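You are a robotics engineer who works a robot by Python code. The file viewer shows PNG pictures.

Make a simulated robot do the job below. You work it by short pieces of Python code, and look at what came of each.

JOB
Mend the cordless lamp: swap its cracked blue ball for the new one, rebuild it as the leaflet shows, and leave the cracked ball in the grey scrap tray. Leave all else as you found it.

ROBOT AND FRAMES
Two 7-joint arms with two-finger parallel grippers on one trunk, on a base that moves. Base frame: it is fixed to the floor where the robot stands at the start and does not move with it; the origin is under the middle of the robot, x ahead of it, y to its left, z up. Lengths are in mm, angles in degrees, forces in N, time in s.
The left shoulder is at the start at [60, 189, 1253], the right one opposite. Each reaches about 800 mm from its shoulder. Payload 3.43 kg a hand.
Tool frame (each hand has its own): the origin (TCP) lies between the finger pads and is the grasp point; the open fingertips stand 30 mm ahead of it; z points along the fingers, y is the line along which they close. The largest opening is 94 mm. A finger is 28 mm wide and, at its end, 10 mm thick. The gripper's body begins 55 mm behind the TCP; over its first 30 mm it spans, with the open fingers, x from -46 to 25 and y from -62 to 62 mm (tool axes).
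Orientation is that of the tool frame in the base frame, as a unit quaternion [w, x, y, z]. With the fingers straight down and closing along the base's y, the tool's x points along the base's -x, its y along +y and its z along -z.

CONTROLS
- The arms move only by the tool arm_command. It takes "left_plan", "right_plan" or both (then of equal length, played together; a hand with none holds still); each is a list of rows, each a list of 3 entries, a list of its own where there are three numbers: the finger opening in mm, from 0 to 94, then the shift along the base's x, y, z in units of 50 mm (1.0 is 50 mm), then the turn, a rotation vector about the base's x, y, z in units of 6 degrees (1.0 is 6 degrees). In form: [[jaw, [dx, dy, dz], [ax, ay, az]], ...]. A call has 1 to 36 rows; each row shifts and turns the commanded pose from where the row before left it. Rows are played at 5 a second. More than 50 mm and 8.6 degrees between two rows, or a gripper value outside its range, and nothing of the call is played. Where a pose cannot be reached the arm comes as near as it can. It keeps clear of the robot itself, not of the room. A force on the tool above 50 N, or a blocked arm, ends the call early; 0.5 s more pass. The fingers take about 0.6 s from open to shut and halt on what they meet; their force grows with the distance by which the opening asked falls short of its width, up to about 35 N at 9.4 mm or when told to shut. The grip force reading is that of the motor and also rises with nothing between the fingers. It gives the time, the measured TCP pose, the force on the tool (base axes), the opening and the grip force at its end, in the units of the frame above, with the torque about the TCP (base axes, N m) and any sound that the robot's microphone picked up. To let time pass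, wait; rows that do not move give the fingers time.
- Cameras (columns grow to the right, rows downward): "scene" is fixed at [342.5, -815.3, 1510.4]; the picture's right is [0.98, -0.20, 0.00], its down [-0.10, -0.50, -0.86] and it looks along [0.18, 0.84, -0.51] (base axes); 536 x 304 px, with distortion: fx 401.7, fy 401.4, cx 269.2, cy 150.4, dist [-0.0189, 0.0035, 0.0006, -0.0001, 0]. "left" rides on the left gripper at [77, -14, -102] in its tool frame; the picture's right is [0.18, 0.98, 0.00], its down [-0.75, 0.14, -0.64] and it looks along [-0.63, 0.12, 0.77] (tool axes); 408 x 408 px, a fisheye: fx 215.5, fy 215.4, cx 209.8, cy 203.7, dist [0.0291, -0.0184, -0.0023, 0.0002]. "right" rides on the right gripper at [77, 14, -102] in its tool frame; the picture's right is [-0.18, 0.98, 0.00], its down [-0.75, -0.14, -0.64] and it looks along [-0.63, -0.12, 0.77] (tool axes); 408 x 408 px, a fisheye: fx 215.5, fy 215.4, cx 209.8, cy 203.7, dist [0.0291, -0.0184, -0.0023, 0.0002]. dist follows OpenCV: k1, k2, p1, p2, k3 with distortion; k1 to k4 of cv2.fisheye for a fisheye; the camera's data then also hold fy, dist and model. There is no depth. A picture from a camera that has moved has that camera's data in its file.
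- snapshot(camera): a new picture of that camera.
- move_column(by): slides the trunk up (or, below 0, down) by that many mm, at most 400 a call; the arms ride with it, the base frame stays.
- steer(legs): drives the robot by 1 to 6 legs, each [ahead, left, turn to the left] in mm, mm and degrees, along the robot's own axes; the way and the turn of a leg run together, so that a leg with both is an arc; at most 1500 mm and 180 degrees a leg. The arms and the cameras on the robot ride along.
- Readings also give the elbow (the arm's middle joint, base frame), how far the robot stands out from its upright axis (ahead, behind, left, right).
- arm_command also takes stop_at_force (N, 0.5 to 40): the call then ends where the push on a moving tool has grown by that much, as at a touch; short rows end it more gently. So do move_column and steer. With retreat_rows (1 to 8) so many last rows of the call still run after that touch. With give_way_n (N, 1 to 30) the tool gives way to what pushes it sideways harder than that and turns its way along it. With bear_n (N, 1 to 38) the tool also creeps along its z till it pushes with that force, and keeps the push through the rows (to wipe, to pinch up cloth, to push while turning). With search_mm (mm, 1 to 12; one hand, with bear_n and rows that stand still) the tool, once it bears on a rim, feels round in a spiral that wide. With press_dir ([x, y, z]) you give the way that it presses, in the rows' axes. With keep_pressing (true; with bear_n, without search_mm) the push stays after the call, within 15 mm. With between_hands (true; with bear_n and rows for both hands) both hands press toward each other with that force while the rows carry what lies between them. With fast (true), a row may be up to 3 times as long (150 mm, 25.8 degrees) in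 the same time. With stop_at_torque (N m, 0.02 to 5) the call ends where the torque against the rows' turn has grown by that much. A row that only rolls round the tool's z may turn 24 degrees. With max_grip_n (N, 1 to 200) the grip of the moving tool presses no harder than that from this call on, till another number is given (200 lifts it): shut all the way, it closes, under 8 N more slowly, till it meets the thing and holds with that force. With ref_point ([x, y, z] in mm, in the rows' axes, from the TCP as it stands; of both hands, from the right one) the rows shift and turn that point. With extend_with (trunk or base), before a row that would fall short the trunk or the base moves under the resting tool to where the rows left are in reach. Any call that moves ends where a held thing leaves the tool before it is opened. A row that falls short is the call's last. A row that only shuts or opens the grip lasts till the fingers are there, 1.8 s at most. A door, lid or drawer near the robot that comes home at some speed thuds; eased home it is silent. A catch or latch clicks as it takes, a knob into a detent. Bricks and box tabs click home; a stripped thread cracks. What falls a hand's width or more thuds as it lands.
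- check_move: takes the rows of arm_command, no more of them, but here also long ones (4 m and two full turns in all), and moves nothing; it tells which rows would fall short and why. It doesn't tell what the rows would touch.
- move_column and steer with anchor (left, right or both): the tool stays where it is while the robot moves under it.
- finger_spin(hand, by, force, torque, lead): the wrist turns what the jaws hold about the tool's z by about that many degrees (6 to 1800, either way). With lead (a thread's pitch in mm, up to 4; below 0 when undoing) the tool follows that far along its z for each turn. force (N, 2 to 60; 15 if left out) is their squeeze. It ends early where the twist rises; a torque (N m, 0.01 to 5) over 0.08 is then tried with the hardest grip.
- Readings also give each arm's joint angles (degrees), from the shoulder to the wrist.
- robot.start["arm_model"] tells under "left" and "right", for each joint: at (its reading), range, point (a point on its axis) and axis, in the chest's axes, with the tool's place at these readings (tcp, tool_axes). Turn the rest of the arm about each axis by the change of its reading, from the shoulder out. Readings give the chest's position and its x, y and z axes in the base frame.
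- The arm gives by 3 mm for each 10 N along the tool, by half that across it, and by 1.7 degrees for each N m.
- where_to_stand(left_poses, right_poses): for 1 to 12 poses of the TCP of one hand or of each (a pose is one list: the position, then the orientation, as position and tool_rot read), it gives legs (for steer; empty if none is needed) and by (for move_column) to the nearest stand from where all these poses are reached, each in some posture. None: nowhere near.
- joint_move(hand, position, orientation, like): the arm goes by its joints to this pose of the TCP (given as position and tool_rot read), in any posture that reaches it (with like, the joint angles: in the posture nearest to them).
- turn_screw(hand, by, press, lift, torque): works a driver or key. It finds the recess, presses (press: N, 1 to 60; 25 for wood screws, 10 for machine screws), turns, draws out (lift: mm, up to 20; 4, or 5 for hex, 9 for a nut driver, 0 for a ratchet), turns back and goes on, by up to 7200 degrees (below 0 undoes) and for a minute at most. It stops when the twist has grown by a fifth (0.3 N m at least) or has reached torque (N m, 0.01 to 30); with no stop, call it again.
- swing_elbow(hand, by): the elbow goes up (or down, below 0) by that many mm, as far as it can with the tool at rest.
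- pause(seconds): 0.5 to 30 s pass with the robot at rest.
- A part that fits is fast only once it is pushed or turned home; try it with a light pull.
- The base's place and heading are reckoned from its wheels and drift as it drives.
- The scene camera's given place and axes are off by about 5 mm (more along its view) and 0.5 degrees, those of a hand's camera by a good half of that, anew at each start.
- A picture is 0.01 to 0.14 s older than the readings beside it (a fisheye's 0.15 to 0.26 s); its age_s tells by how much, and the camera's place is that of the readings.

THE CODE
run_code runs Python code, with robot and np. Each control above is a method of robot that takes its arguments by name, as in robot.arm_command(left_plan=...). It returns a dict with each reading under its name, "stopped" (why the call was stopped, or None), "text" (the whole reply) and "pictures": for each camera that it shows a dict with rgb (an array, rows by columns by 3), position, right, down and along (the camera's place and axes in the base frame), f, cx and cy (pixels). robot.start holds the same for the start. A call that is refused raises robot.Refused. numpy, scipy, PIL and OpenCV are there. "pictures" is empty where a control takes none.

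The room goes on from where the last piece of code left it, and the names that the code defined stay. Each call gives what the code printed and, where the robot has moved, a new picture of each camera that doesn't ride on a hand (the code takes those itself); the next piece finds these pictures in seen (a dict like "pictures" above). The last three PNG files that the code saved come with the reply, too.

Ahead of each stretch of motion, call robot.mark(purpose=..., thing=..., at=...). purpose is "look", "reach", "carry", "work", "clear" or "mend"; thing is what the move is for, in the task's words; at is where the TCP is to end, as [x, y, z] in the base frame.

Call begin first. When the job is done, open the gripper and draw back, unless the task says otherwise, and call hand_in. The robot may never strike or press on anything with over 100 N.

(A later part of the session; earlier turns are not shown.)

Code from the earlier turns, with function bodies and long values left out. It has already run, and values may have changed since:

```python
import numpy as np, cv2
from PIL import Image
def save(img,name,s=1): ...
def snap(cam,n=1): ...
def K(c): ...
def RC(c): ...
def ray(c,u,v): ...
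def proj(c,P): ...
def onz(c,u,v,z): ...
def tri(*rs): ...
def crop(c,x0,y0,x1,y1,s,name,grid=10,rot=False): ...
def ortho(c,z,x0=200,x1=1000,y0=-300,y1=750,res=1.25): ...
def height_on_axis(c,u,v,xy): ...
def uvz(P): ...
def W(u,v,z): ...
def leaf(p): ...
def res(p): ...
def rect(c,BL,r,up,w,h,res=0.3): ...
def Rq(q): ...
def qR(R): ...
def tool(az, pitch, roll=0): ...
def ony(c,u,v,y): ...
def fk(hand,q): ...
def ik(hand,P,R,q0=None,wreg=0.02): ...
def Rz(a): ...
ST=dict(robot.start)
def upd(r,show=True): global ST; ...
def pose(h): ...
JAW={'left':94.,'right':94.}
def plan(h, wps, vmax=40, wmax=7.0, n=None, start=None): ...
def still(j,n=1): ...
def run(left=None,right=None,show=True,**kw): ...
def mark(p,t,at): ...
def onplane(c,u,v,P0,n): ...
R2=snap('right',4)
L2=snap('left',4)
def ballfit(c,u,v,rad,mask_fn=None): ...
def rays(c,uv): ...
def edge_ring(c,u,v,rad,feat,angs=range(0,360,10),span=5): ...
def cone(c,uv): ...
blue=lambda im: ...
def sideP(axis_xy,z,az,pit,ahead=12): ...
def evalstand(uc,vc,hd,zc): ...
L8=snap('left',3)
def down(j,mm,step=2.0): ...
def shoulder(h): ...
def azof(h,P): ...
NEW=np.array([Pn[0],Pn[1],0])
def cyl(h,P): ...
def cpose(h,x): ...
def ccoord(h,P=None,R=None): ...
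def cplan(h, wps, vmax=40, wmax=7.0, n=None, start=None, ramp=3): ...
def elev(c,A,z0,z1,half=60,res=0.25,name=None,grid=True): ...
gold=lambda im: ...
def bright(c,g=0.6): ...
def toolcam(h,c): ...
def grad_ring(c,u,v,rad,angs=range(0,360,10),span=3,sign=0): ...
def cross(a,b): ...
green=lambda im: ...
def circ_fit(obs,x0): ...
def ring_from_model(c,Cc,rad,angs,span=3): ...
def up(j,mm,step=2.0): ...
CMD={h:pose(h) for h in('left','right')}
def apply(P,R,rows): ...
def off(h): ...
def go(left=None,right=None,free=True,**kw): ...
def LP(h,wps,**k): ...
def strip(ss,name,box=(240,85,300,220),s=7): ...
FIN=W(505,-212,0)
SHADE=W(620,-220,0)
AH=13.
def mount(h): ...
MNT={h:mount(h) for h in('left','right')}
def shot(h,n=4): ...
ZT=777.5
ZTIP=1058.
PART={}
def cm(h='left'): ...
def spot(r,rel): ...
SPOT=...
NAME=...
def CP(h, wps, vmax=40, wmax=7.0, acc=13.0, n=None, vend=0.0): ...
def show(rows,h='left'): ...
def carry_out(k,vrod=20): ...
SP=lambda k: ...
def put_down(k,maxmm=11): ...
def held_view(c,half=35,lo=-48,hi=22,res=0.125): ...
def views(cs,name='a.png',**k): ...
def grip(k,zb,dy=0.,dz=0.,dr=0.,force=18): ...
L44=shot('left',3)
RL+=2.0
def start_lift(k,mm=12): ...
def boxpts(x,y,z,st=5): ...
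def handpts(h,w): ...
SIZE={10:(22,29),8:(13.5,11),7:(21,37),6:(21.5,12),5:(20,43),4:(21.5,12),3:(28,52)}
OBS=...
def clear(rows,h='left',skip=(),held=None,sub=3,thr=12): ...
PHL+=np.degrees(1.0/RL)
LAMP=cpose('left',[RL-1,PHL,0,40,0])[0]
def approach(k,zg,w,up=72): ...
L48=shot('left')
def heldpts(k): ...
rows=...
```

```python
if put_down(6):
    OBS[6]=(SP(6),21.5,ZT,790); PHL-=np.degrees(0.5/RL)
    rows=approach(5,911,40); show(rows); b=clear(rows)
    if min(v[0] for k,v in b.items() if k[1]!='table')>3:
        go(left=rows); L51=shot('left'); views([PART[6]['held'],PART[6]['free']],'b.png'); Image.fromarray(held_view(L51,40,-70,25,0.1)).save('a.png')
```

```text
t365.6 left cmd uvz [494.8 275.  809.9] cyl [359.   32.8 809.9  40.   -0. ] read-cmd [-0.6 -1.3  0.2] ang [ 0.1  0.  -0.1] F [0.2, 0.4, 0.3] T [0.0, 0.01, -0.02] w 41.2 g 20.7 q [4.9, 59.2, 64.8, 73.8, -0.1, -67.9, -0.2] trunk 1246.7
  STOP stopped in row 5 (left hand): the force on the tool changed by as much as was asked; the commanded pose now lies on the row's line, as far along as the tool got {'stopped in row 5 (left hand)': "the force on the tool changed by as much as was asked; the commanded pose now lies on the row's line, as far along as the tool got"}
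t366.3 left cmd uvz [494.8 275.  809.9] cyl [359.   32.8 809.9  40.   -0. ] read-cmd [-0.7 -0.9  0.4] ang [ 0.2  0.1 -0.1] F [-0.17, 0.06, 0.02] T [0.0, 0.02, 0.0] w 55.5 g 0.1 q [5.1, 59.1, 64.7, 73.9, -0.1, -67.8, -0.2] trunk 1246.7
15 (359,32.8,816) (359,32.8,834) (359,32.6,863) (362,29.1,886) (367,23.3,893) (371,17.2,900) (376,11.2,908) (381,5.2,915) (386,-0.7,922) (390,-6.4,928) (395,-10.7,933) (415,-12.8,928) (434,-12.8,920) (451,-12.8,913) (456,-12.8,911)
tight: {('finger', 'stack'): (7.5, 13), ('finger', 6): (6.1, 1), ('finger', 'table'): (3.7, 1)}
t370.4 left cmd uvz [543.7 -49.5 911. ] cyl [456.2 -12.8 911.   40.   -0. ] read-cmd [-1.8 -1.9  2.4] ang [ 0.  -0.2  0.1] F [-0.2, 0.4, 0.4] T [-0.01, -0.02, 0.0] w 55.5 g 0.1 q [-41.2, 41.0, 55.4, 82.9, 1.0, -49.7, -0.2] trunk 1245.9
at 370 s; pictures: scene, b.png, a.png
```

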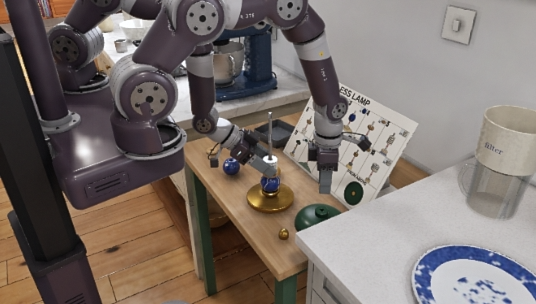

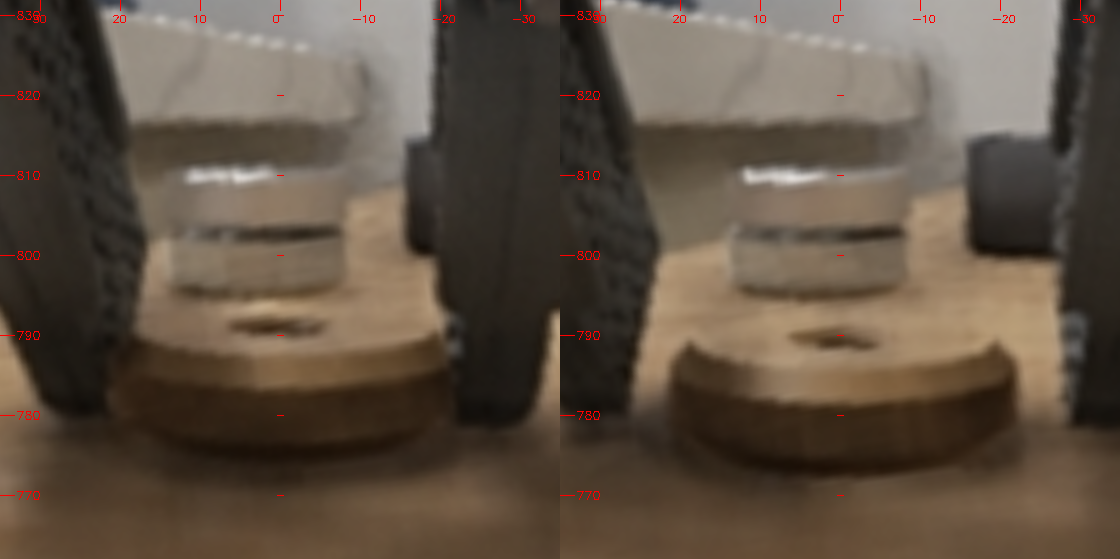

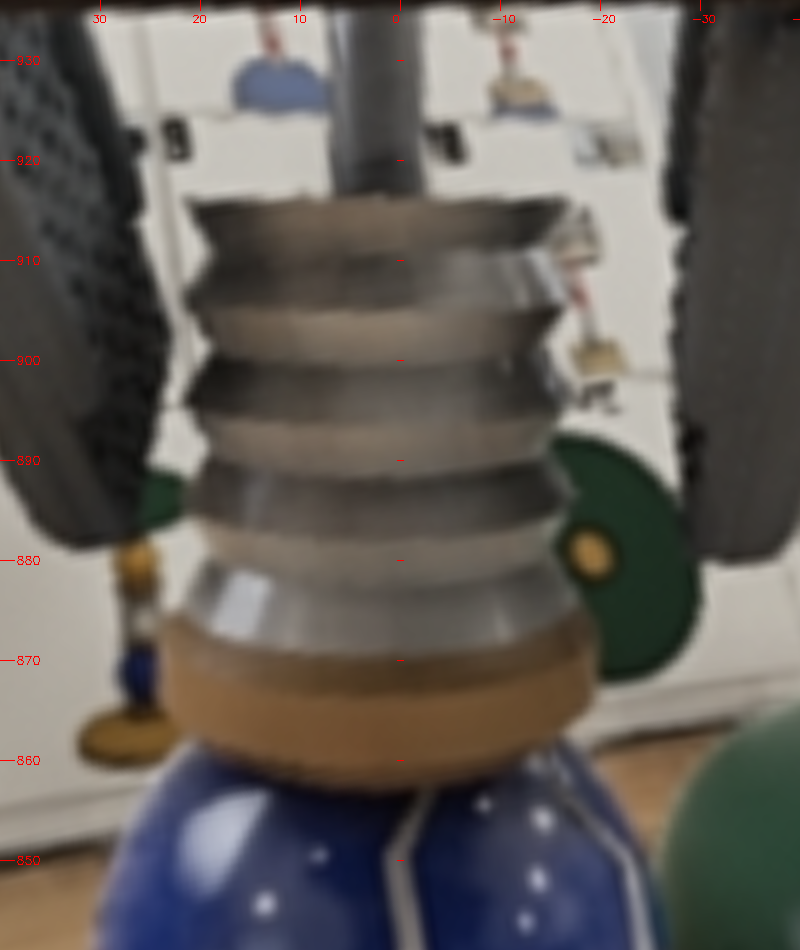

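```python
grip(5,876,dy=2.3,force=20)
OBS['stack']=(LAMP,21.5,ZT,877)
if start_lift(5):
    L52=shot('left',3)
    rows=carry_out(5,16); show(rows); b=clear(rows,held=heldpts(5),skip=(('held','stack'),))
    if min(v[0] for v in b.values())>3:
        go(left=rows); L53=shot('left',3); views([PART[5]['rod'],L52,L53])
```

```text
t371.9 left cmd uvz [544.8 -47.6 911. ] cyl [456.2 -12.5 911.   40.   -0. ] read-cmd [-0.6 -2.6  1.2] ang [ 0.3 -0.  -0.1] F [-0.88, 0.15, -0.06] T [-0.01, -0.01, -0.02] w 40.9 g 20.4 q [-40.8, 40.9, 55.3, 83.0, 0.7, -49.2, -0.3] trunk 1245.9
t372.9 left cmd uvz [544.8 -47.6 923. ] cyl [456.2 -12.5 923.   40.   -0. ] read-cmd [-2.5 -1.2  0.8] ang [ 0.3  0.1 -0.2] F [-0.8, -2.7, -1.4] T [0.02, -0.02, -0.05] w 40.9 g 20.3 q [-40.7, 38.5, 55.3, 84.9, 0.3, -48.8, -0.3] trunk 1246.8
26 (456,-12.5,929) (456,-12.5,944) (456,-12.5,960) (456,-12.5,975) (456,-12.5,991) (456,-12.5,1006) (456,-12.5,1022) (456,-12.5,1038) (456,-12.5,1053) (456,-12.5,1069) (456,-12.5,1084) (456,-12.5,1100) (454,-11.7,1116) (446,-8.9,1117) (434,-4.8,1115) (419,0.1,1104) (408,4.1,1078) (398,7.4,1046) (388,10.8,1014) (378,14.2,981) (368,17.6,949) (360,20.2,912) (357,21.3,873) (357,21.3,842) (357,21.3,824) (357,21.3,818)
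tight: {('finger', 'new'): (10.1, 26), ('finger', 'table'): (9.3, 26), ('held', 'table'): (5.0, 26)}
t378.5 left cmd uvz [505.  204.  817.5] cyl [357.   21.3 817.5  40.   -0. ] read-cmd [-1.3 -1.1  2.3] ang [-0.  -0.2  0.1] F [0.2, 0.8, -1.2] T [-0.01, -0.01, -0.02] w 40.9 g 20.5 q [-6.6, 55.0, 69.1, 72.7, 0.1, -67.1, 0.2] trunk 1247.7
at 378 s; pictures: scene, a.png
```

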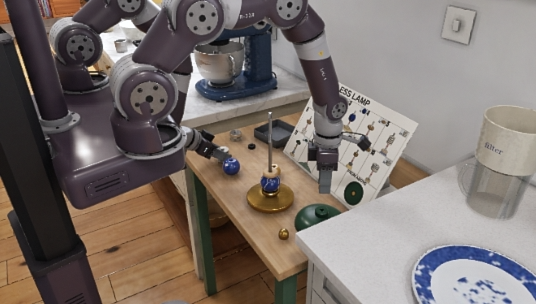

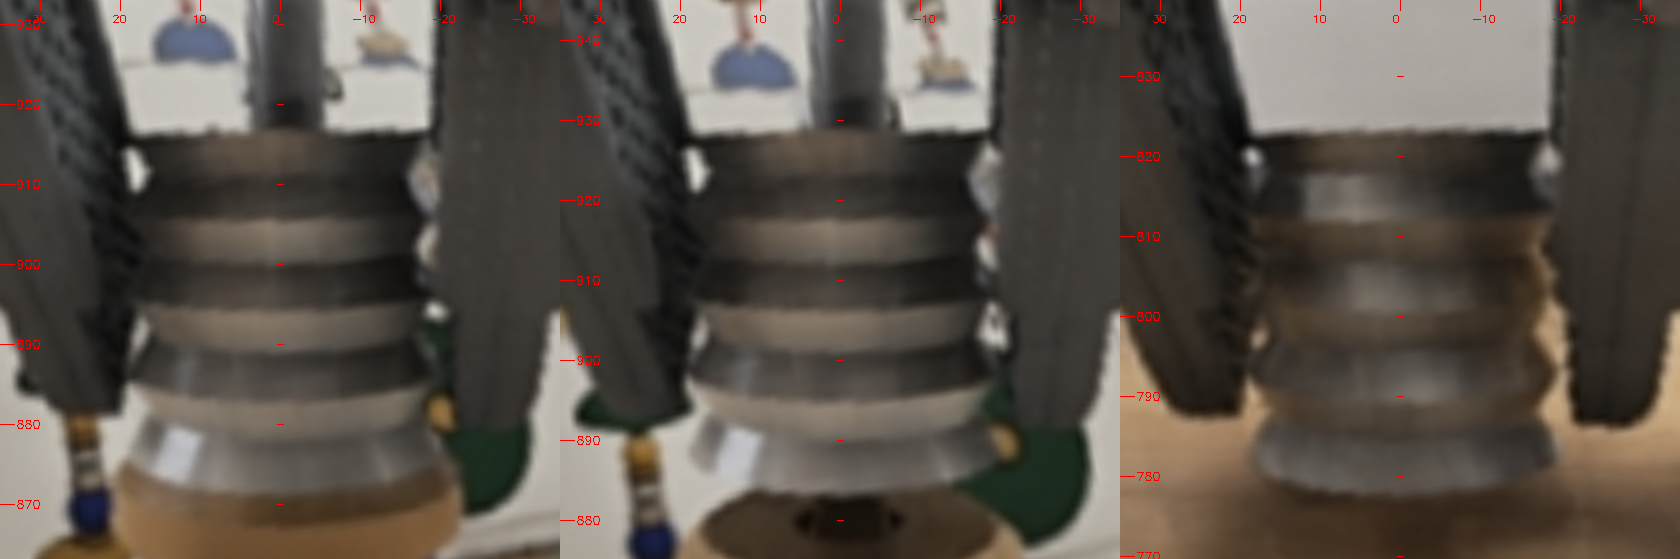

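```python
if put_down(5,13):
    OBS[5]=(SP(5),20,ZT,820); PHL=-12.77
    rows=approach(4,898,43,up=78); show(rows); b=clear(rows)
    if min(v[0] for k,v in b.items() if k[1]!='table')>2.5:
        go(left=rows); L54=shot('left'); views([PART[5]['held'],PART[5]['free']],'b.png'); Image.fromarray(held_view(L54,40,-70,25,0.1)).save('a.png')
```

```text
t380.2 left cmd uvz [505. 204. 812.] cyl [357.   21.3 812.   40.   -0. ] read-cmd [-1.6 -1.3  0.6] ang [-0.  -0.2  0.1] F [-0.5, 0.0, -0.2] T [0.02, 0.0, 0.01] w 40.9 g 20.6 q [-6.6, 56.7, 68.7, 71.3, 0.1, -66.9, 0.2] trunk 1247.7
  STOP stopped in row 6 (left hand): the force on the tool changed by as much as was asked; the commanded pose now lies on the row's line, as far along as the tool got {'stopped in row 6 (left hand)': "the force on the tool changed by as much as was asked; the commanded pose now lies on the row's line, as far along as the tool got"}
t381.0 left cmd uvz [505. 204. 812.] cyl [357.   21.3 812.   40.   -0. ] read-cmd [-0.9  0.3  0.9] ang [-0.1 -0.1  0.2] F [0.21, 0.02, -0.12] T [-0.03, -0.02, -0.01] w 55.0 g 0.0 q [-6.7, 56.6, 68.7, 71.4, 0.2, -66.9, 0.2] trunk 1247.7
13 (357,21.3,818) (357,21.3,837) (357,21.2,868) (361,18.0,893) (367,12.3,899) (374,6.1,905) (381,-0.0,911) (388,-5.9,916) (394,-10.5,920) (414,-12.7,915) (434,-12.8,907) (450,-12.8,900) (456,-12.8,898)
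tight: {('finger', 'stack'): (7.5, 13), ('finger', 'ball'): (1.8, 13), ('finger', 'new'): (2.9, 3), ('finger', 6): (10.3, 1), ('finger', 5): (7.3, 3), ('finger', 'table'): (5.9, 1)}
at 381 s; pictures: scene
```

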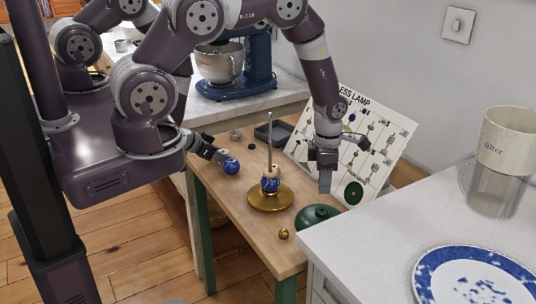

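```python
go(left=rows); L54=shot('left'); views([PART[5]['held'],PART[5]['free']],'b.png'); Image.fromarray(held_view(L54,40,-70,25,0.1)).save('a.png')
```

```text
t383.9 left cmd uvz [543.7 -49.5 898. ] cyl [456.2 -12.8 898.   40.   -0. ] read-cmd [-0.1 -1.5  0.3] ang [ 0.1 -0.2  0.3] F [0.0, -0.1, 0.5] T [0.0, 0.02, 0.01] w 59.2 g 0.2 q [-41.2, 42.3, 58.7, 77.8, 0.9, -49.0, -0.2] trunk 1245.3
at 384 s; pictures: scene, b.png, a.png
```

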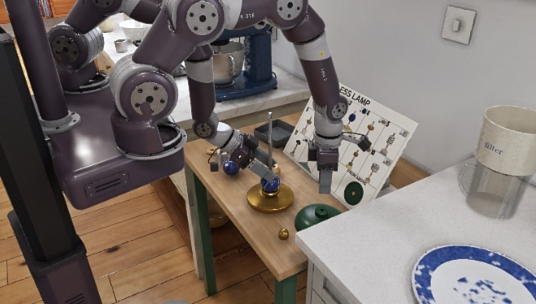

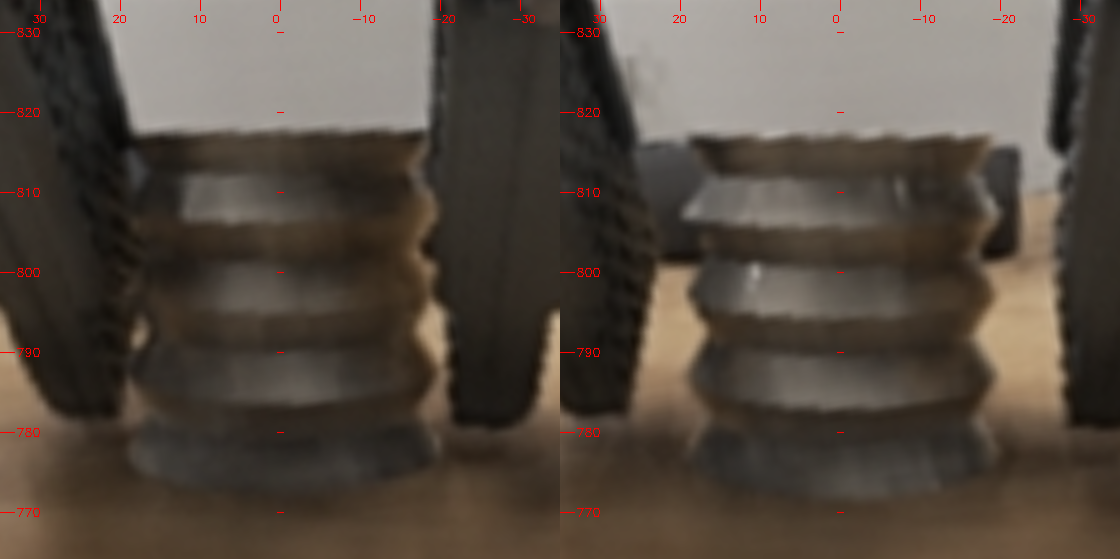

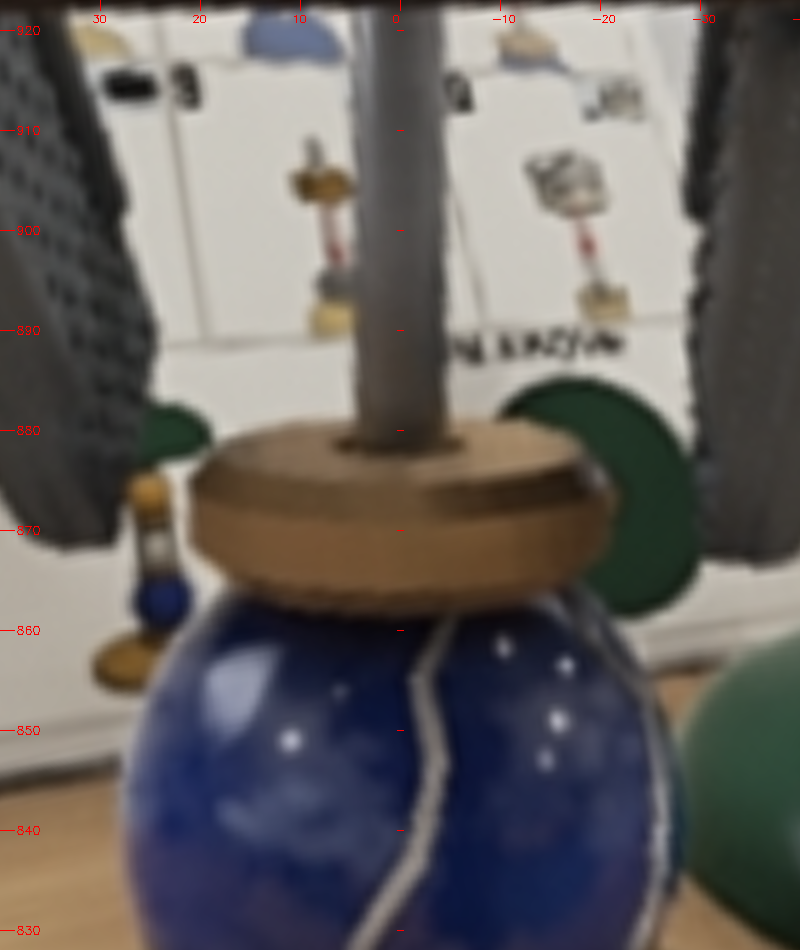

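```python
grip(4,866.7,dz=1.2,force=22)
OBS.pop('stack'); OBS['ball']=(LAMP,28,815,852); OBS['balltop']=(LAMP,20,852,863); OBS['new']=(NEW,28,ZT,816); OBS['newtop']=(NEW,21,816,830)
SPOT[4]=spot(352,-21.2)
if start_lift(4):
    L55=shot('left',3)
    rows=carry_out(4,16); show(rows); b=clear(rows,held=heldpts(4),skip=(('held','balltop'),))
    if min(v[0] for v in b.values())>3:
        go(left=rows); L56=shot('left',3); views([PART[4]['rod'],L55,L56]); crop(L56,0,0,408,408,2,'b.png',20)
```

```text
t385.4 left cmd uvz [543.7 -49.5 899.2] cyl [456.2 -12.8 899.2  40.   -0. ] read-cmd [-2.2 -0.8 -0.2] ang [ 0.1 -0.4  0.3] F [1.51, 0.45, 0.25] T [0.0, -0.08, -0.01] w 41.2 g 19.8 q [-41.2, 42.1, 58.9, 77.9, 1.1, -49.4, -0.3] trunk 1245.3
t386.4 left cmd uvz [543.7 -49.5 911.2] cyl [456.2 -12.8 911.2  40.   -0. ] read-cmd [-1.5 -2.1 -2.2] ang [ 0.1 -0.4  0.4] F [2.6, 1.8, -1.2] T [0.05, -0.04, 0.02] w 41.2 g 18.9 q [-41.2, 39.6, 59.0, 79.9, 1.2, -48.9, -0.4] trunk 1245.3
26 (456,-12.8,917) (456,-12.8,932) (456,-12.8,948) (456,-12.8,963) (456,-12.8,979) (456,-12.8,994) (456,-12.8,1010) (456,-12.8,1025) (456,-12.8,1040) (456,-12.8,1056) (456,-12.8,1071) (456,-12.8,1087) (456,-12.8,1102) (445,-11.9,1116) (423,-10.2,1115) (390,-7.7,1113) (354,-5.1,1107) (339,-3.9,1072) (339,-3.9,1031) (339,-3.9,991) (339,-3.9,950) (339,-3.9,909) (339,-3.9,870) (339,-3.9,839) (339,-3.9,821) (339,-3.9,815)
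tight: {('finger', 'table'): (6.8, 26), ('held', 'table'): (5.0, 26)}
t391.8 left cmd uvz [464.9  56.5 815. ] cyl [339.   -3.9 815.   40.   -0. ] read-cmd [ 1.1 -1.8  0. ] ang [ 0.2 -0.3 -0.1] F [0.6, -0.5, -0.2] T [0.02, 0.02, -0.02] w 41.2 g 19.3 q [-32.5, 56.8, 71.2, 71.2, 0.8, -69.6, 0.1] trunk 1250.4
at 392 s; pictures: scene, a.png, b.png
```

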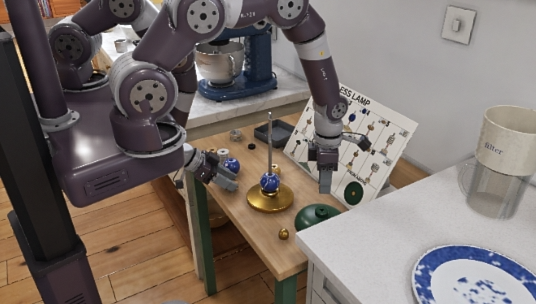

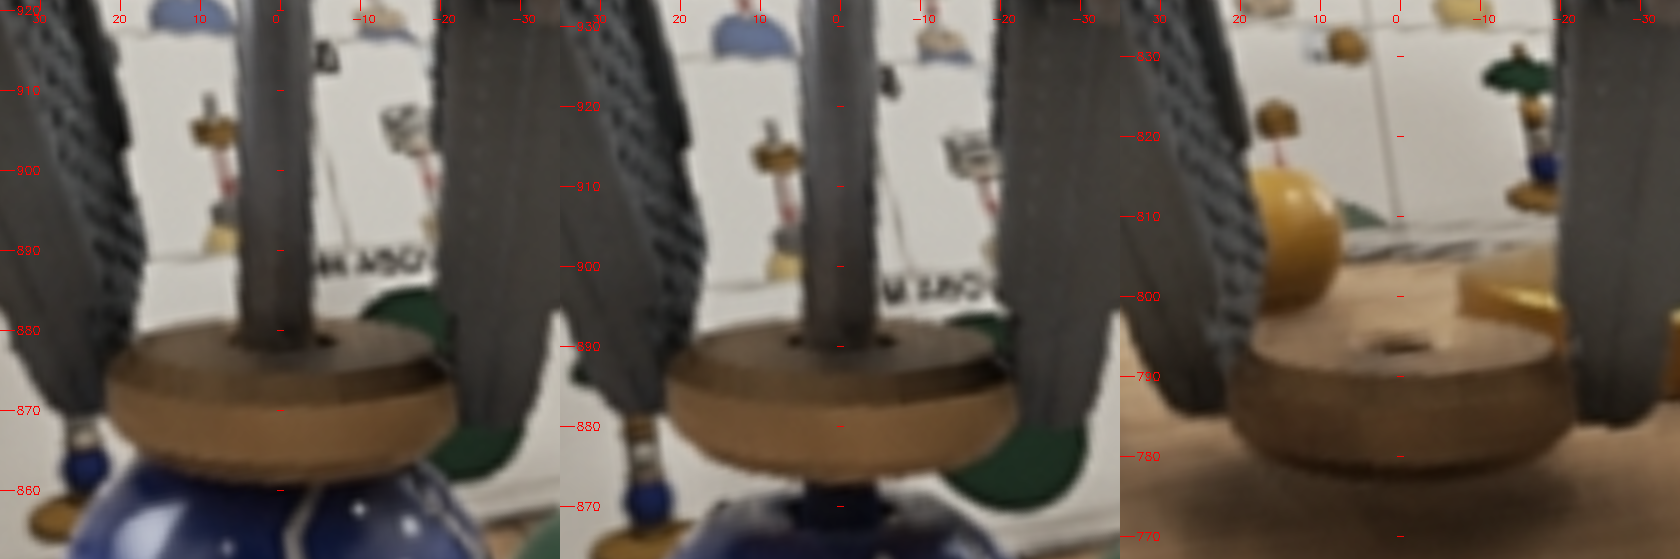

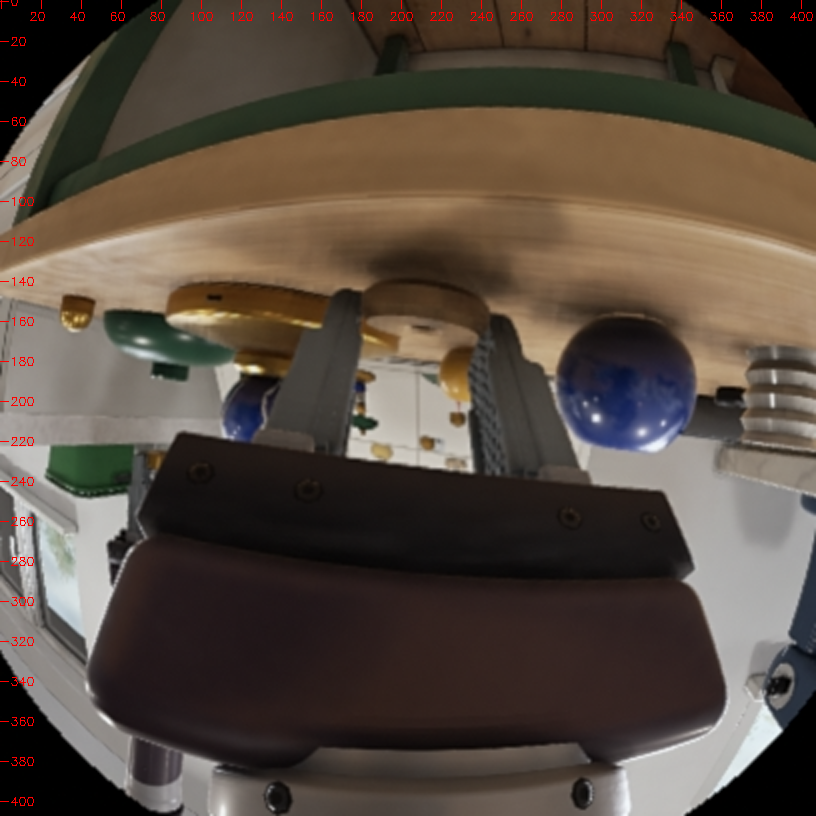

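```python
if put_down(4):
    OBS[4]=(SP(4),21.5,ZT,790)
    mark('reach',NAME[0],cpose('left',[RL-AH,PHL,853,40,0])[0])
    r0,ph0,z0=cm()[:3]
    rows=CP('left',[(r0,ph0,z0+60,40,0,None,25),(RL-85,PHL,880,40,0,76,28),(RL-AH+2,PHL,853,40,0,76,0,24)],vmax=40); show(rows); b=clear(rows)
    if min(v[0] for k,v in b.items() if k[1]!='table')>2.5:
        go(left=rows); L57=shot('left'); views([PART[4]['held'],PART[4]['free']],'b.png'); Image.fromarray(held_view(L57,45,-70,25,0.1)).save('a.png')
```

```text
t393.2 left cmd uvz [464.9  56.5 810.6] cyl [339.   -3.9 810.6  40.   -0. ] read-cmd [-1.4 -1.6  0.4] ang [ 0.2 -0.2 -0.1] F [0.2, 0.5, -0.5] T [-0.03, 0.03, 0.02] w 41.2 g 19.3 q [-32.4, 57.7, 71.1, 70.5, 0.7, -69.7, 0.0] trunk 1250.4
  STOP stopped in row 4 (left hand): the force on the tool changed by as much as was asked; the commanded pose now lies on the row's line, as far along as the tool got {'stopped in row 4 (left hand)': "the force on the tool changed by as much as was asked; the commanded pose now lies on the row's line, as far along as the tool got"}
t393.9 left cmd uvz [464.9  56.5 810.6] cyl [339.   -3.9 810.6  40.   -0. ] read-cmd [-1.2 -1.6  0.7] ang [ 0.1 -0.2  0.1] F [-0.08, 0.15, 0.37] T [0.01, 0.0, 0.01] w 55.1 g 0.0 q [-32.4, 57.6, 71.1, 70.6, 0.7, -69.5, 0.0] trunk 1250.4
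10 (339,-3.9,816) (339,-3.9,832) (340,-4.1,857) (353,-6.7,874) (372,-10.3,877) (396,-12.5,875) (418,-12.8,868) (438,-12.8,860) (453,-12.8,855) (458,-12.8,853)
tight: {('finger', 'ball'): (9.5, 10), ('finger', 'new'): (6.2, 1), ('finger', 4): (6.1, 1), ('finger', 'table'): (4.2, 1)}
t396.2 left cmd uvz [545.4 -50.5 853. ] cyl [458.2 -12.8 853.   40.    0. ] read-cmd [-1.3  0.1  1.7] ang [ 0.2 -0.   0.2] F [0.3, 0.0, -0.1] T [-0.01, 0.02, -0.02] w 76.3 g 0.1 q [-40.9, 52.7, 58.5, 68.4, 0.6, -49.8, -0.2] trunk 1250.4
at 396 s; pictures: scene, b.png, a.png
```

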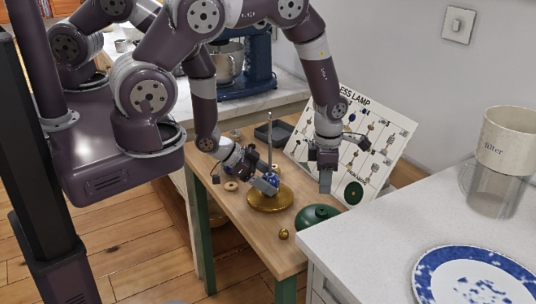

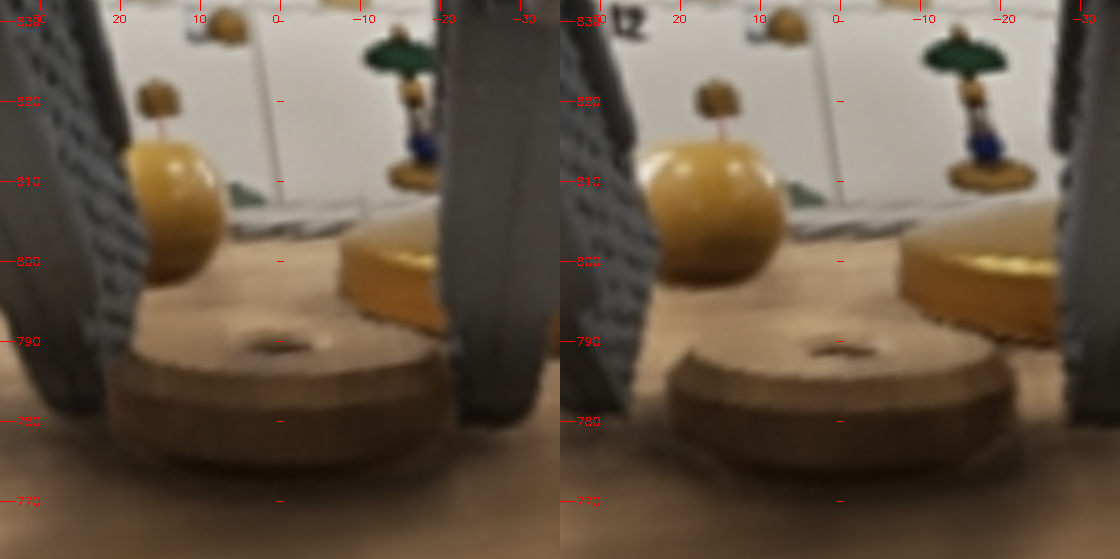

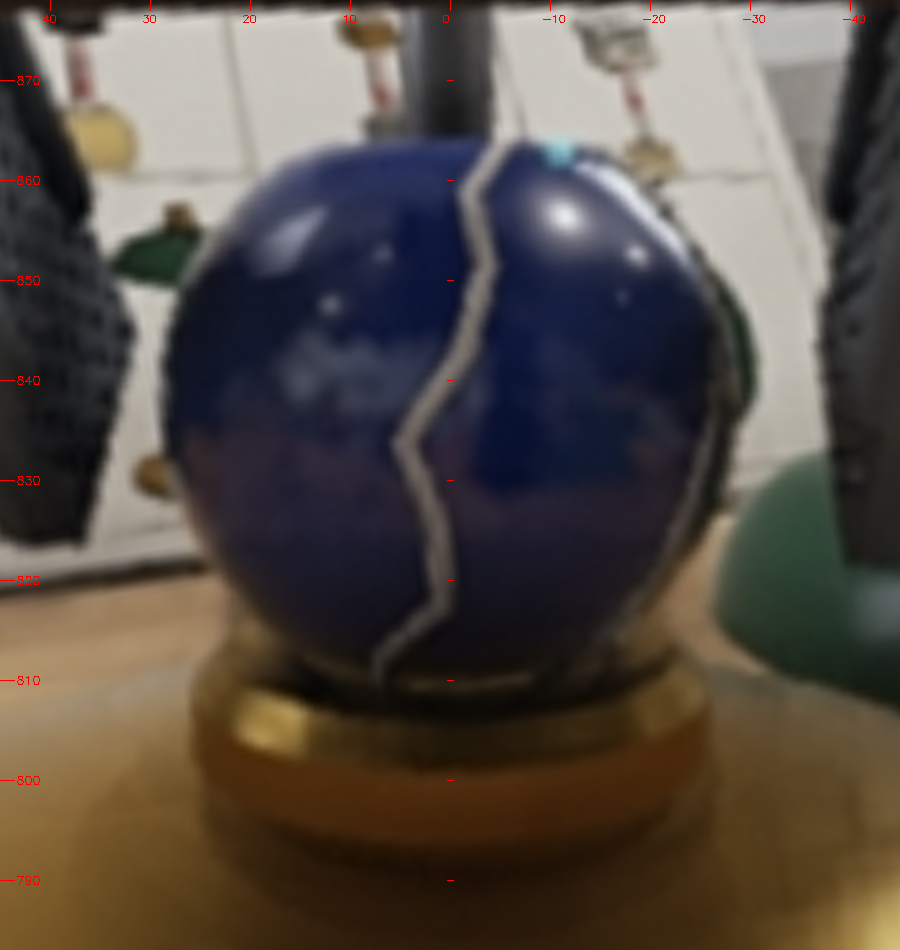

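```python
grip(0,813,dy=0.3,force=20)
SIZE[0]=SIZE[3]; TRAY=W(759,256,0); mark('carry',NAME[0],TRAY+[0,0,820])
c=cm(); r=go(left=CP('left',[(c[0],c[1],c[2]+12,40,0,0)],vmax=5),stop_at_force=6)
L58=shot('left',3)
TC=np.array([W(713.6,178.1,815),W(682.5,301.4,815),W(804.9,334.1,815),W(834.8,210.4,815)])
def draw(c,pts,box,s):
    x0,y0,x1,y1=box; im=cv2.resize(np.clip(bright(c,.75)['rgb'][y0:y1,x0:x1],0,255).astype(np.uint8),None,fx=s,fy=s,interpolation=cv2.INTER_CUBIC)
    for q in proj(c,pts): cv2.circle(im,(int((q[0]-x0+.5)*s),int((q[1]-y0+.5)*s)),3,(255,0,0),-1)
    return im
Image.fromarray(np.vstack([draw(L8,TC,(130,190,210,240),12),draw(L44,TC,(120,150,320,215),4.8)[:,:960],draw(L54,TC,(280,140,408,200),7.5)[:,:960]])).save('a.png')
Image.fromarray(draw(L44,TC,(40,130,400,230),4)).save('b.png'); views([PART[0]['rod'],L58],'c.png',half=45)
```

```text
t398.1 left cmd uvz [545.6 -50.3 853. ] cyl [458.2 -12.7 853.   40.   -0. ] read-cmd [-1.3 -0.3  1.9] ang [0.2 0.1 0.1] F [-0.29, 0.58, -0.04] T [0.02, -0.02, 0.01] w 57.2 g 21.3 q [-41.0, 52.6, 58.4, 68.5, 0.7, -49.6, -0.3] trunk 1250.4
t399.1 left cmd uvz [545.6 -50.3 865. ] cyl [458.2 -12.7 865.   40.   -0. ] read-cmd [-1.7 -1.   1.5] ang [0.2 0.1 0.1] F [0.0, 0.1, -1.5] T [-0.03, 0.01, 0.03] w 57.2 g 20.6 q [-41.0, 49.9, 58.9, 70.5, 0.8, -49.3, -0.3] trunk 1250.4
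at 399 s; pictures: scene, a.png, b.png, c.png
```

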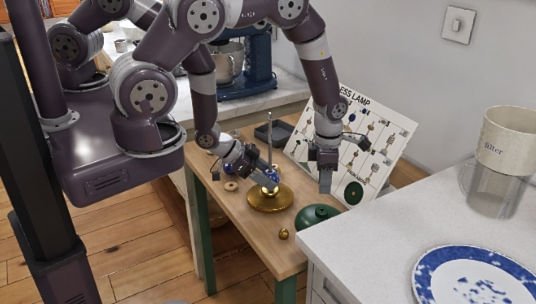

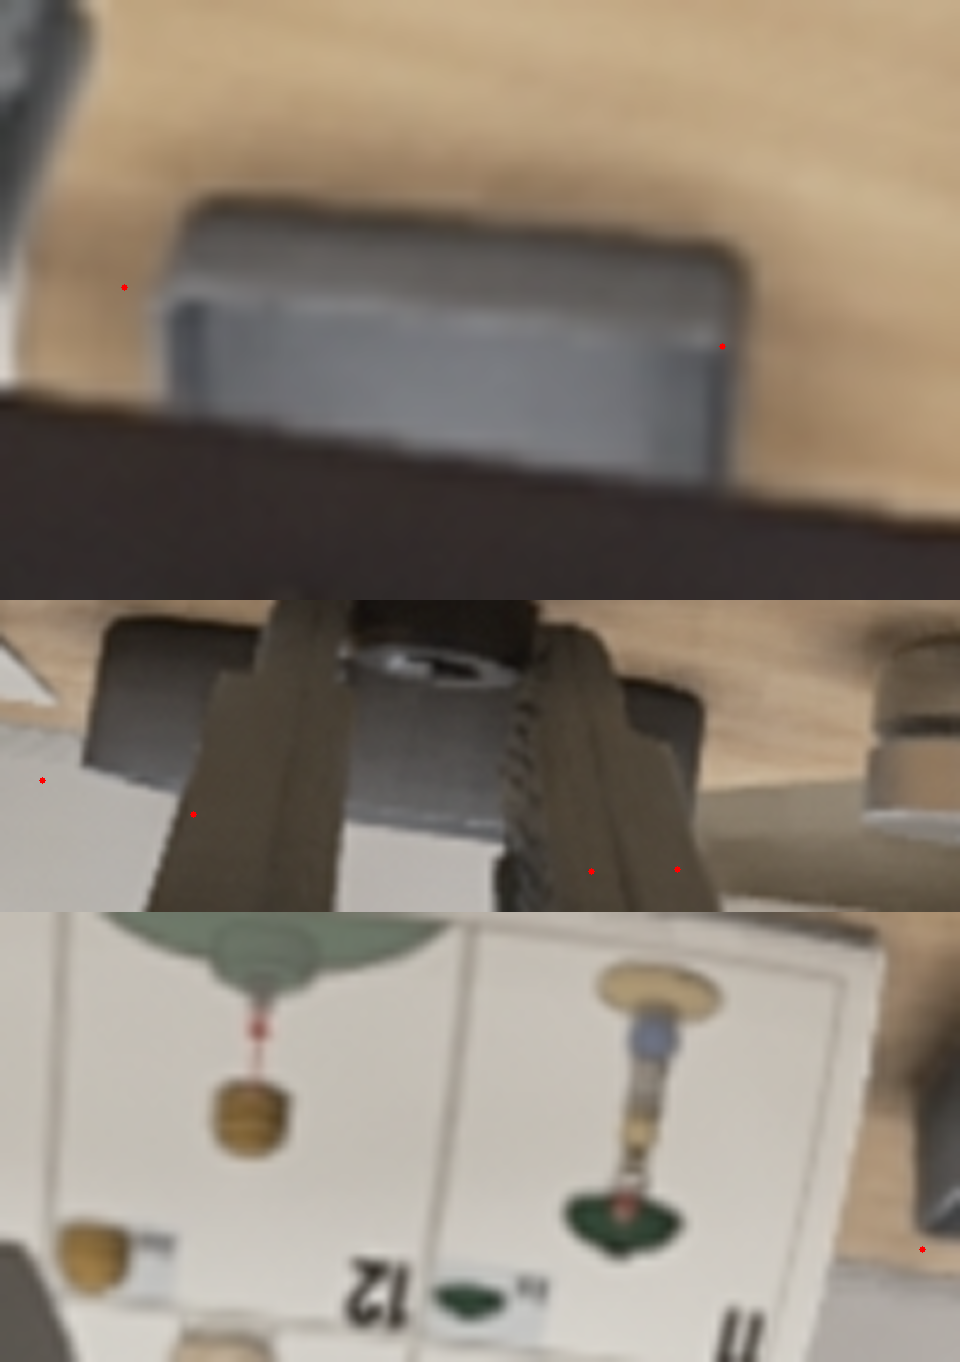

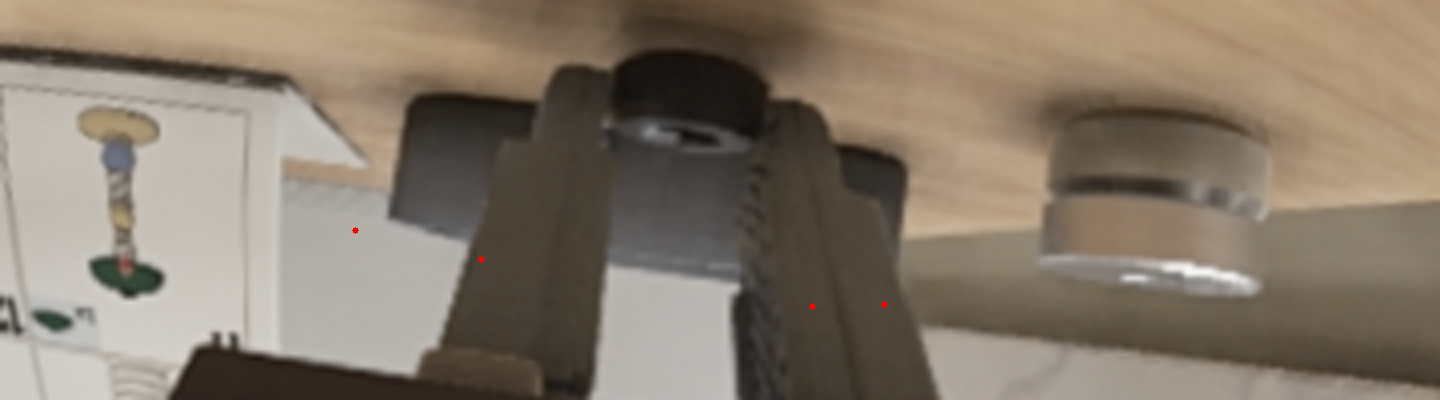

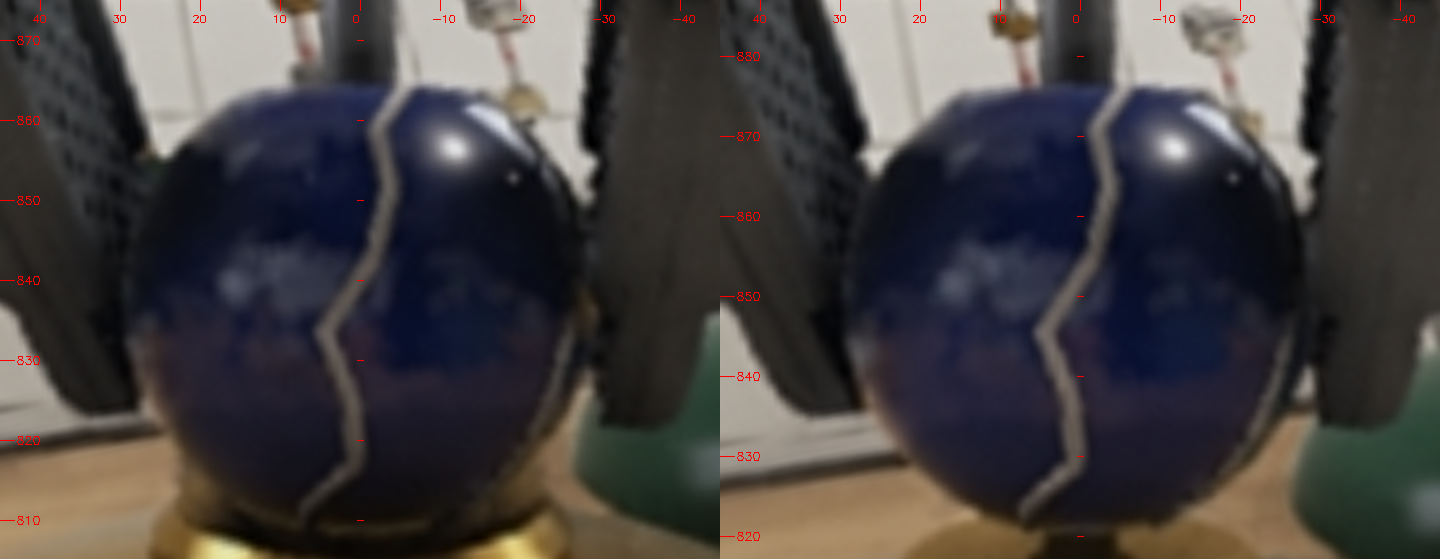

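```python
a=tri(ray(L44,137.2,184.3),ray(L8,143,214.7)); print(uvz(a[0]),a[1])
zr=a[0][2]
b_=cross((*ray(L44,266.3,175),0),(*ray(L8,191.3,219),0)); print(uvz(b_[0]),uvz(b_[1]),uvz(onz(L8,191.3,219,zr)))
print('near wall foot',[uvz(onz(L44,*q,ZT)) for q in((147,153),(172,155),(252,165.5),(262,167.5))],[uvz(onz(L8,*q,ZT)) for q in((147,206.5),(189,210.3))])
print('rim R2',[uvz(onz(R2,*q,zr)) for q in((277,64.5),(335,61.5),(337.5,115.5),(287,121))]); print('rim L2',[uvz(onz(L2,*q,zr)) for q in((144.5,90),(214.5,94),(207,155.5),(144,152))])
```

```text
[719.1 186.  810.8] [0.3, 0.3]
[691.1 307.7 783.7] [691.1 307.7 806.6] [687.1 306.7 810.8]
near wall foot [array([722.8, 189.9, 777.5]), array([712.9, 215.4, 777.5]), array([691. , 291. , 777.5]), array([690. , 301.5, 777.5])] [array([719. , 189.4, 777.5]), array([690.3, 299.1, 777.5])]
rim R2 [array([713.9, 175. , 810.8]), array([683.5, 306.3, 810.8]), array([808. , 338.4, 810.8]), array([836.5, 211.9, 810.8])]
rim L2 [array([716.3, 180.8, 810.8]), array([683.6, 301.9, 810.8]), array([804.6, 333.7, 810.8]), array([840.6, 209.5, 810.8])]
at 399 s; pictures: none, as the robot has not moved
```

```python
TRAY=W(764.5,261.8,0); Rt=Rz(17.3+14.5)
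for k in('ball','balltop'): OBS.pop(k)
def tray_clear(P,R,w):
    out={}
    for nm,q in handpts('left',w).items():
        Q=(P+q@R.T-TRAY)@Rt; m=np.abs(Q[:,:2]).max(1); dw=np.abs(m-62)-1.5; dz=Q[:,2]-811
        out[nm]=round(float(np.where((dw>0)&(dz>0),np.hypot(dw,dz),np.maximum(dw,dz)).min()),1)
    return out
rt,pt=cyl('left',TRAY); PIT=46
PART[0]['c']=CMD['left'][1].T@(np.array([AH-2,0,-14.])@Rz(PHL).T)   # ball's middle in the tool frame
def tpose(dy,zc):
    R=tool(pt+np.degrees(dy/rt),PIT); Bc=cpose('left',[rt+4,pt+np.degrees(dy/rt),zc,0,0])[0]; return Bc-R@PART[0]['c'],R
for dy in(-4,-2,0,2): print(dy,tray_clear(*tpose(dy,806),66))
Pt,Rt_=tpose(-1.5,806); ct=ccoord('left',Pt,Rt_); print(ct)
r0,ph0=cm()[:2]; zc=ZTIP+40+28
rows=CP('left',[(r0,ph0,zc,40,0,0,16,16),(r0+25,ph0+15,zc-8,40,0,0,45),(ct[0],ct[1],ct[2]+110,PIT,0,0,50),(ct[0],ct[1],ct[2]+12,PIT,0,0)],vmax=42); show(rows)
PART[0]['zb']=813; hp=heldpts(0); b=clear(rows,held=hp,skip=(('held','cup'),)); print(robot.check_move(left_plan=rows)['text'])
```

```text
-4 {'finger': 5.1, 'body': 32.3, 'cam': 70.4}
-2 {'finger': 7.0, 'body': 32.3, 'cam': 70.2}
0 {'finger': 7.0, 'body': 32.3, 'cam': 70.0}
2 {'finger': 5.1, 'body': 32.3, 'cam': 69.8}
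[6.15709236e+02 2.48148686e+01 8.21073119e+02 4.60000000e+01
 4.70770859e-04]
32 (458,-12.7,871) (458,-12.7,886) (458,-12.7,902) (458,-12.7,918) (458,-12.7,933) (458,-12.7,949) (458,-12.7,965) (458,-12.7,980) (458,-12.7,996) (458,-12.7,1012) (458,-12.7,1027) (458,-12.7,1043) (458,-12.7,1058) (458,-12.7,1074) (458,-12.7,1090) (458,-12.7,1105) (459,-12.1,1123) (464,-9.4,1124) (471,-5.3,1122) (480,-0.5,1118) (493,3.7,1103) (511,6.9,1079) (528,10.0,1054) (546,12.9,1030) (563,15.9,1005) (580,18.7,981) (597,21.6,958) (610,23.8,927) (616,24.8,889) (616,24.8,858) (616,24.8,839) (616,24.8,833)
tight: {('held', 'table'): (11.5, 32)}
every row is in reach
at 399 s; pictures: scene
```

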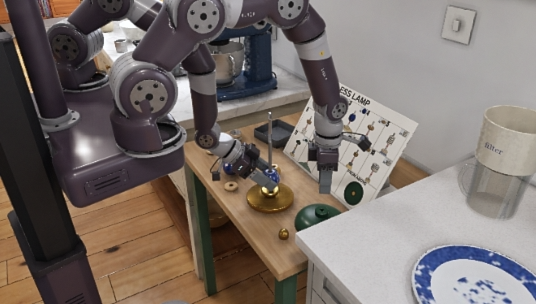

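```python
PIT=40; Pt,Rt_=tpose(-1.0,806); ct=ccoord('left',Pt,Rt_); tc=tray_clear(Pt,Rt_,66); print(tc)
rows=CP('left',[(r0,ph0,zc,40,0,0,16,17),(r0+25,ph0+15,zc-8,40,0,0,45),(ct[0],ct[1],ct[2]+110,PIT,0,0,50),(ct[0],ct[1],ct[2]+9,PIT,0,0)],vmax=42)
b=clear(rows,held=hp,skip=(('held','cup'),)); ck=robot.check_move(left_plan=rows)['text']; print(ck,len(rows))
if min(tc.values())>4 and min(v[0] for v in b.values())>5 and ck.startswith('every'):
    mark('carry',NAME[0],Pt); go(left=rows); L59=shot('left',3); S59=snap('scene',3)
    crop(bright(L59,.7),40,60,380,250,3,'a.png',20); strip((S59,),'b.png',(215,95,315,175),8)
```

```text
{'finger': 7.6, 'body': 25.2, 'cam': 70.1}
tight: {('held', 'table'): (11.5, 31)}
every row is in reach 31
t405.8 left cmd uvz [757.7 259.9 829. ] cyl [614.2  24.9 829.   40.    0. ] read-cmd [-2.3 -1.1  1.6] ang [ 0.1 -0.   0. ] F [-0.7, 0.0, -1.2] T [0.02, -0.02, 0.01] w 57.2 g 20.5 q [-3.0, 81.7, 29.8, 39.7, 0.3, -21.3, -0.2] trunk 1251.4
at 406 s; pictures: scene, a.png, b.png
```

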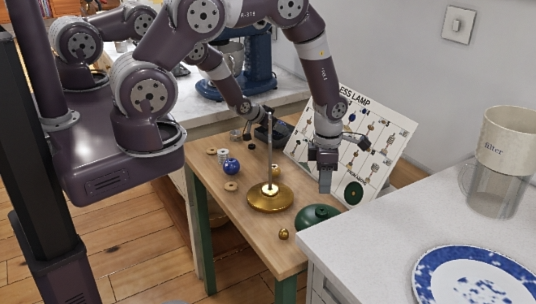

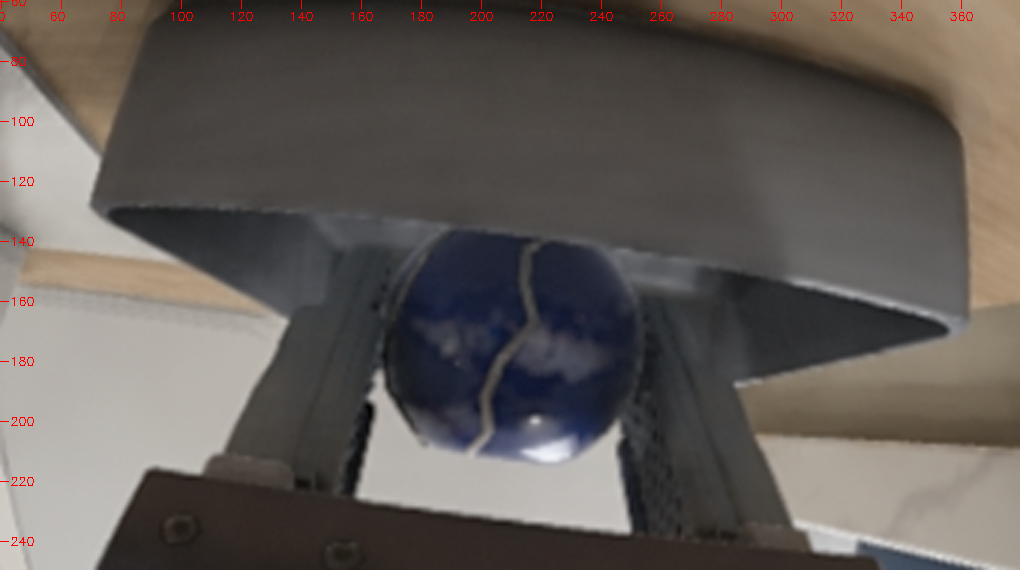

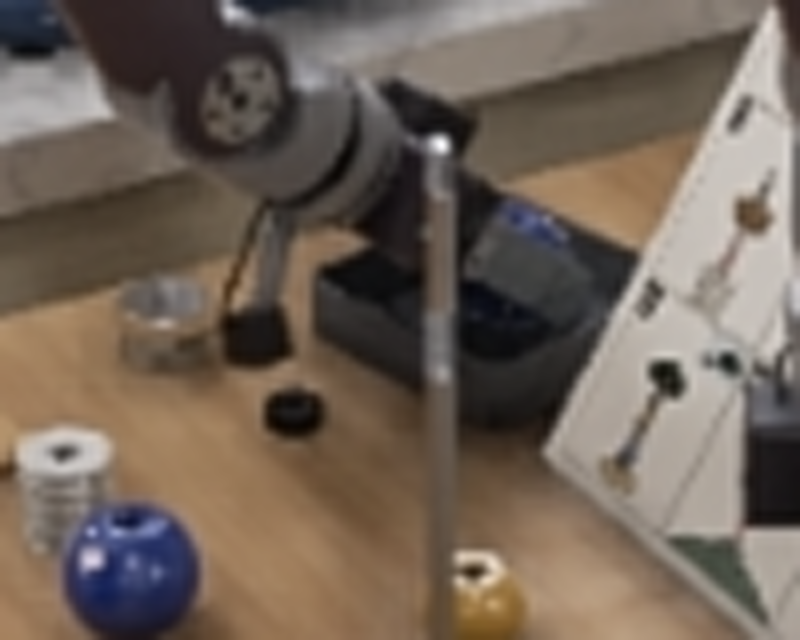

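```python
r=go(left=down(0,14,1.75),stop_at_force=2.5)
if r['stopped']:
    mark('clear',NAME[0],CMD['left'][0]+[0,0,75]); go(left=still(67,2),free=False)
L60=shot('left',2); crop(bright(L60,.7),40,60,380,250,3,'a.png',20)
k56=cone(L56,grad_ring(L56,313.3,191.5,34,angs=list(range(-40,45,6))+list(range(140,235,6)),span=3)); Bn=k56[0]+k56[1]*28/np.sin(k56[2]); print('new ball from L56',uvz(Bn),cyl('left',Bn),'from right hand',cyl('left',NEW))
k57=cone(L57,grad_ring(L57,210.5,172,43.5,angs=list(range(-50,45,6))+list(range(140,240,6)),span=3)); Bc=k57[0]+k57[1]*28/np.sin(k57[2]); print('cracked on rod',uvz(Bc),cyl('left',Bc),RL,PHL)
```

```text
t407.6 left cmd uvz [757.7 259.9 820.2] cyl [614.2  24.9 820.2  40.    0. ] read-cmd [-1.3  0.5  0.6] ang [ 0. -0. -0.] F [1.0, -0.1, -0.9] T [-0.03, 0.03, 0.0] w 57.2 g 20.5 q [-2.8, 84.3, 28.5, 37.9, -0.1, -20.7, 0.0] trunk 1251.3
  STOP stopped in row 7 (left hand): the force on the tool changed by as much as was asked; the commanded pose now lies on the row's line, as far along as the tool got {'stopped in row 7 (left hand)': "the force on the tool changed by as much as was asked; the commanded pose now lies on the row's line, as far along as the tool got"}
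t408.5 left cmd uvz [757.7 259.9 820.2] cyl [614.2  24.9 820.2  40.    0. ] read-cmd [-2.1 -0.6  2. ] ang [-0.1  0.2  0.1] F [-0.05, -0.27, -0.25] T [-0.03, -0.01, 0.01] w 67.3 g 0.0 q [-2.9, 84.4, 28.4, 37.8, 0.2, -20.7, -0.2] trunk 1251.4
new ball from L56 [510.2 126.5 799.5] (365.1476315611446, 9.024783191373487) from right hand (362.87537037320044, 8.96683584013307)
cracked on rod [554.2 -55.9 839.5] (468.54663673126, -12.802657951600354) 469.2295910999852 -12.77
at 409 s; pictures: scene, a.png
```

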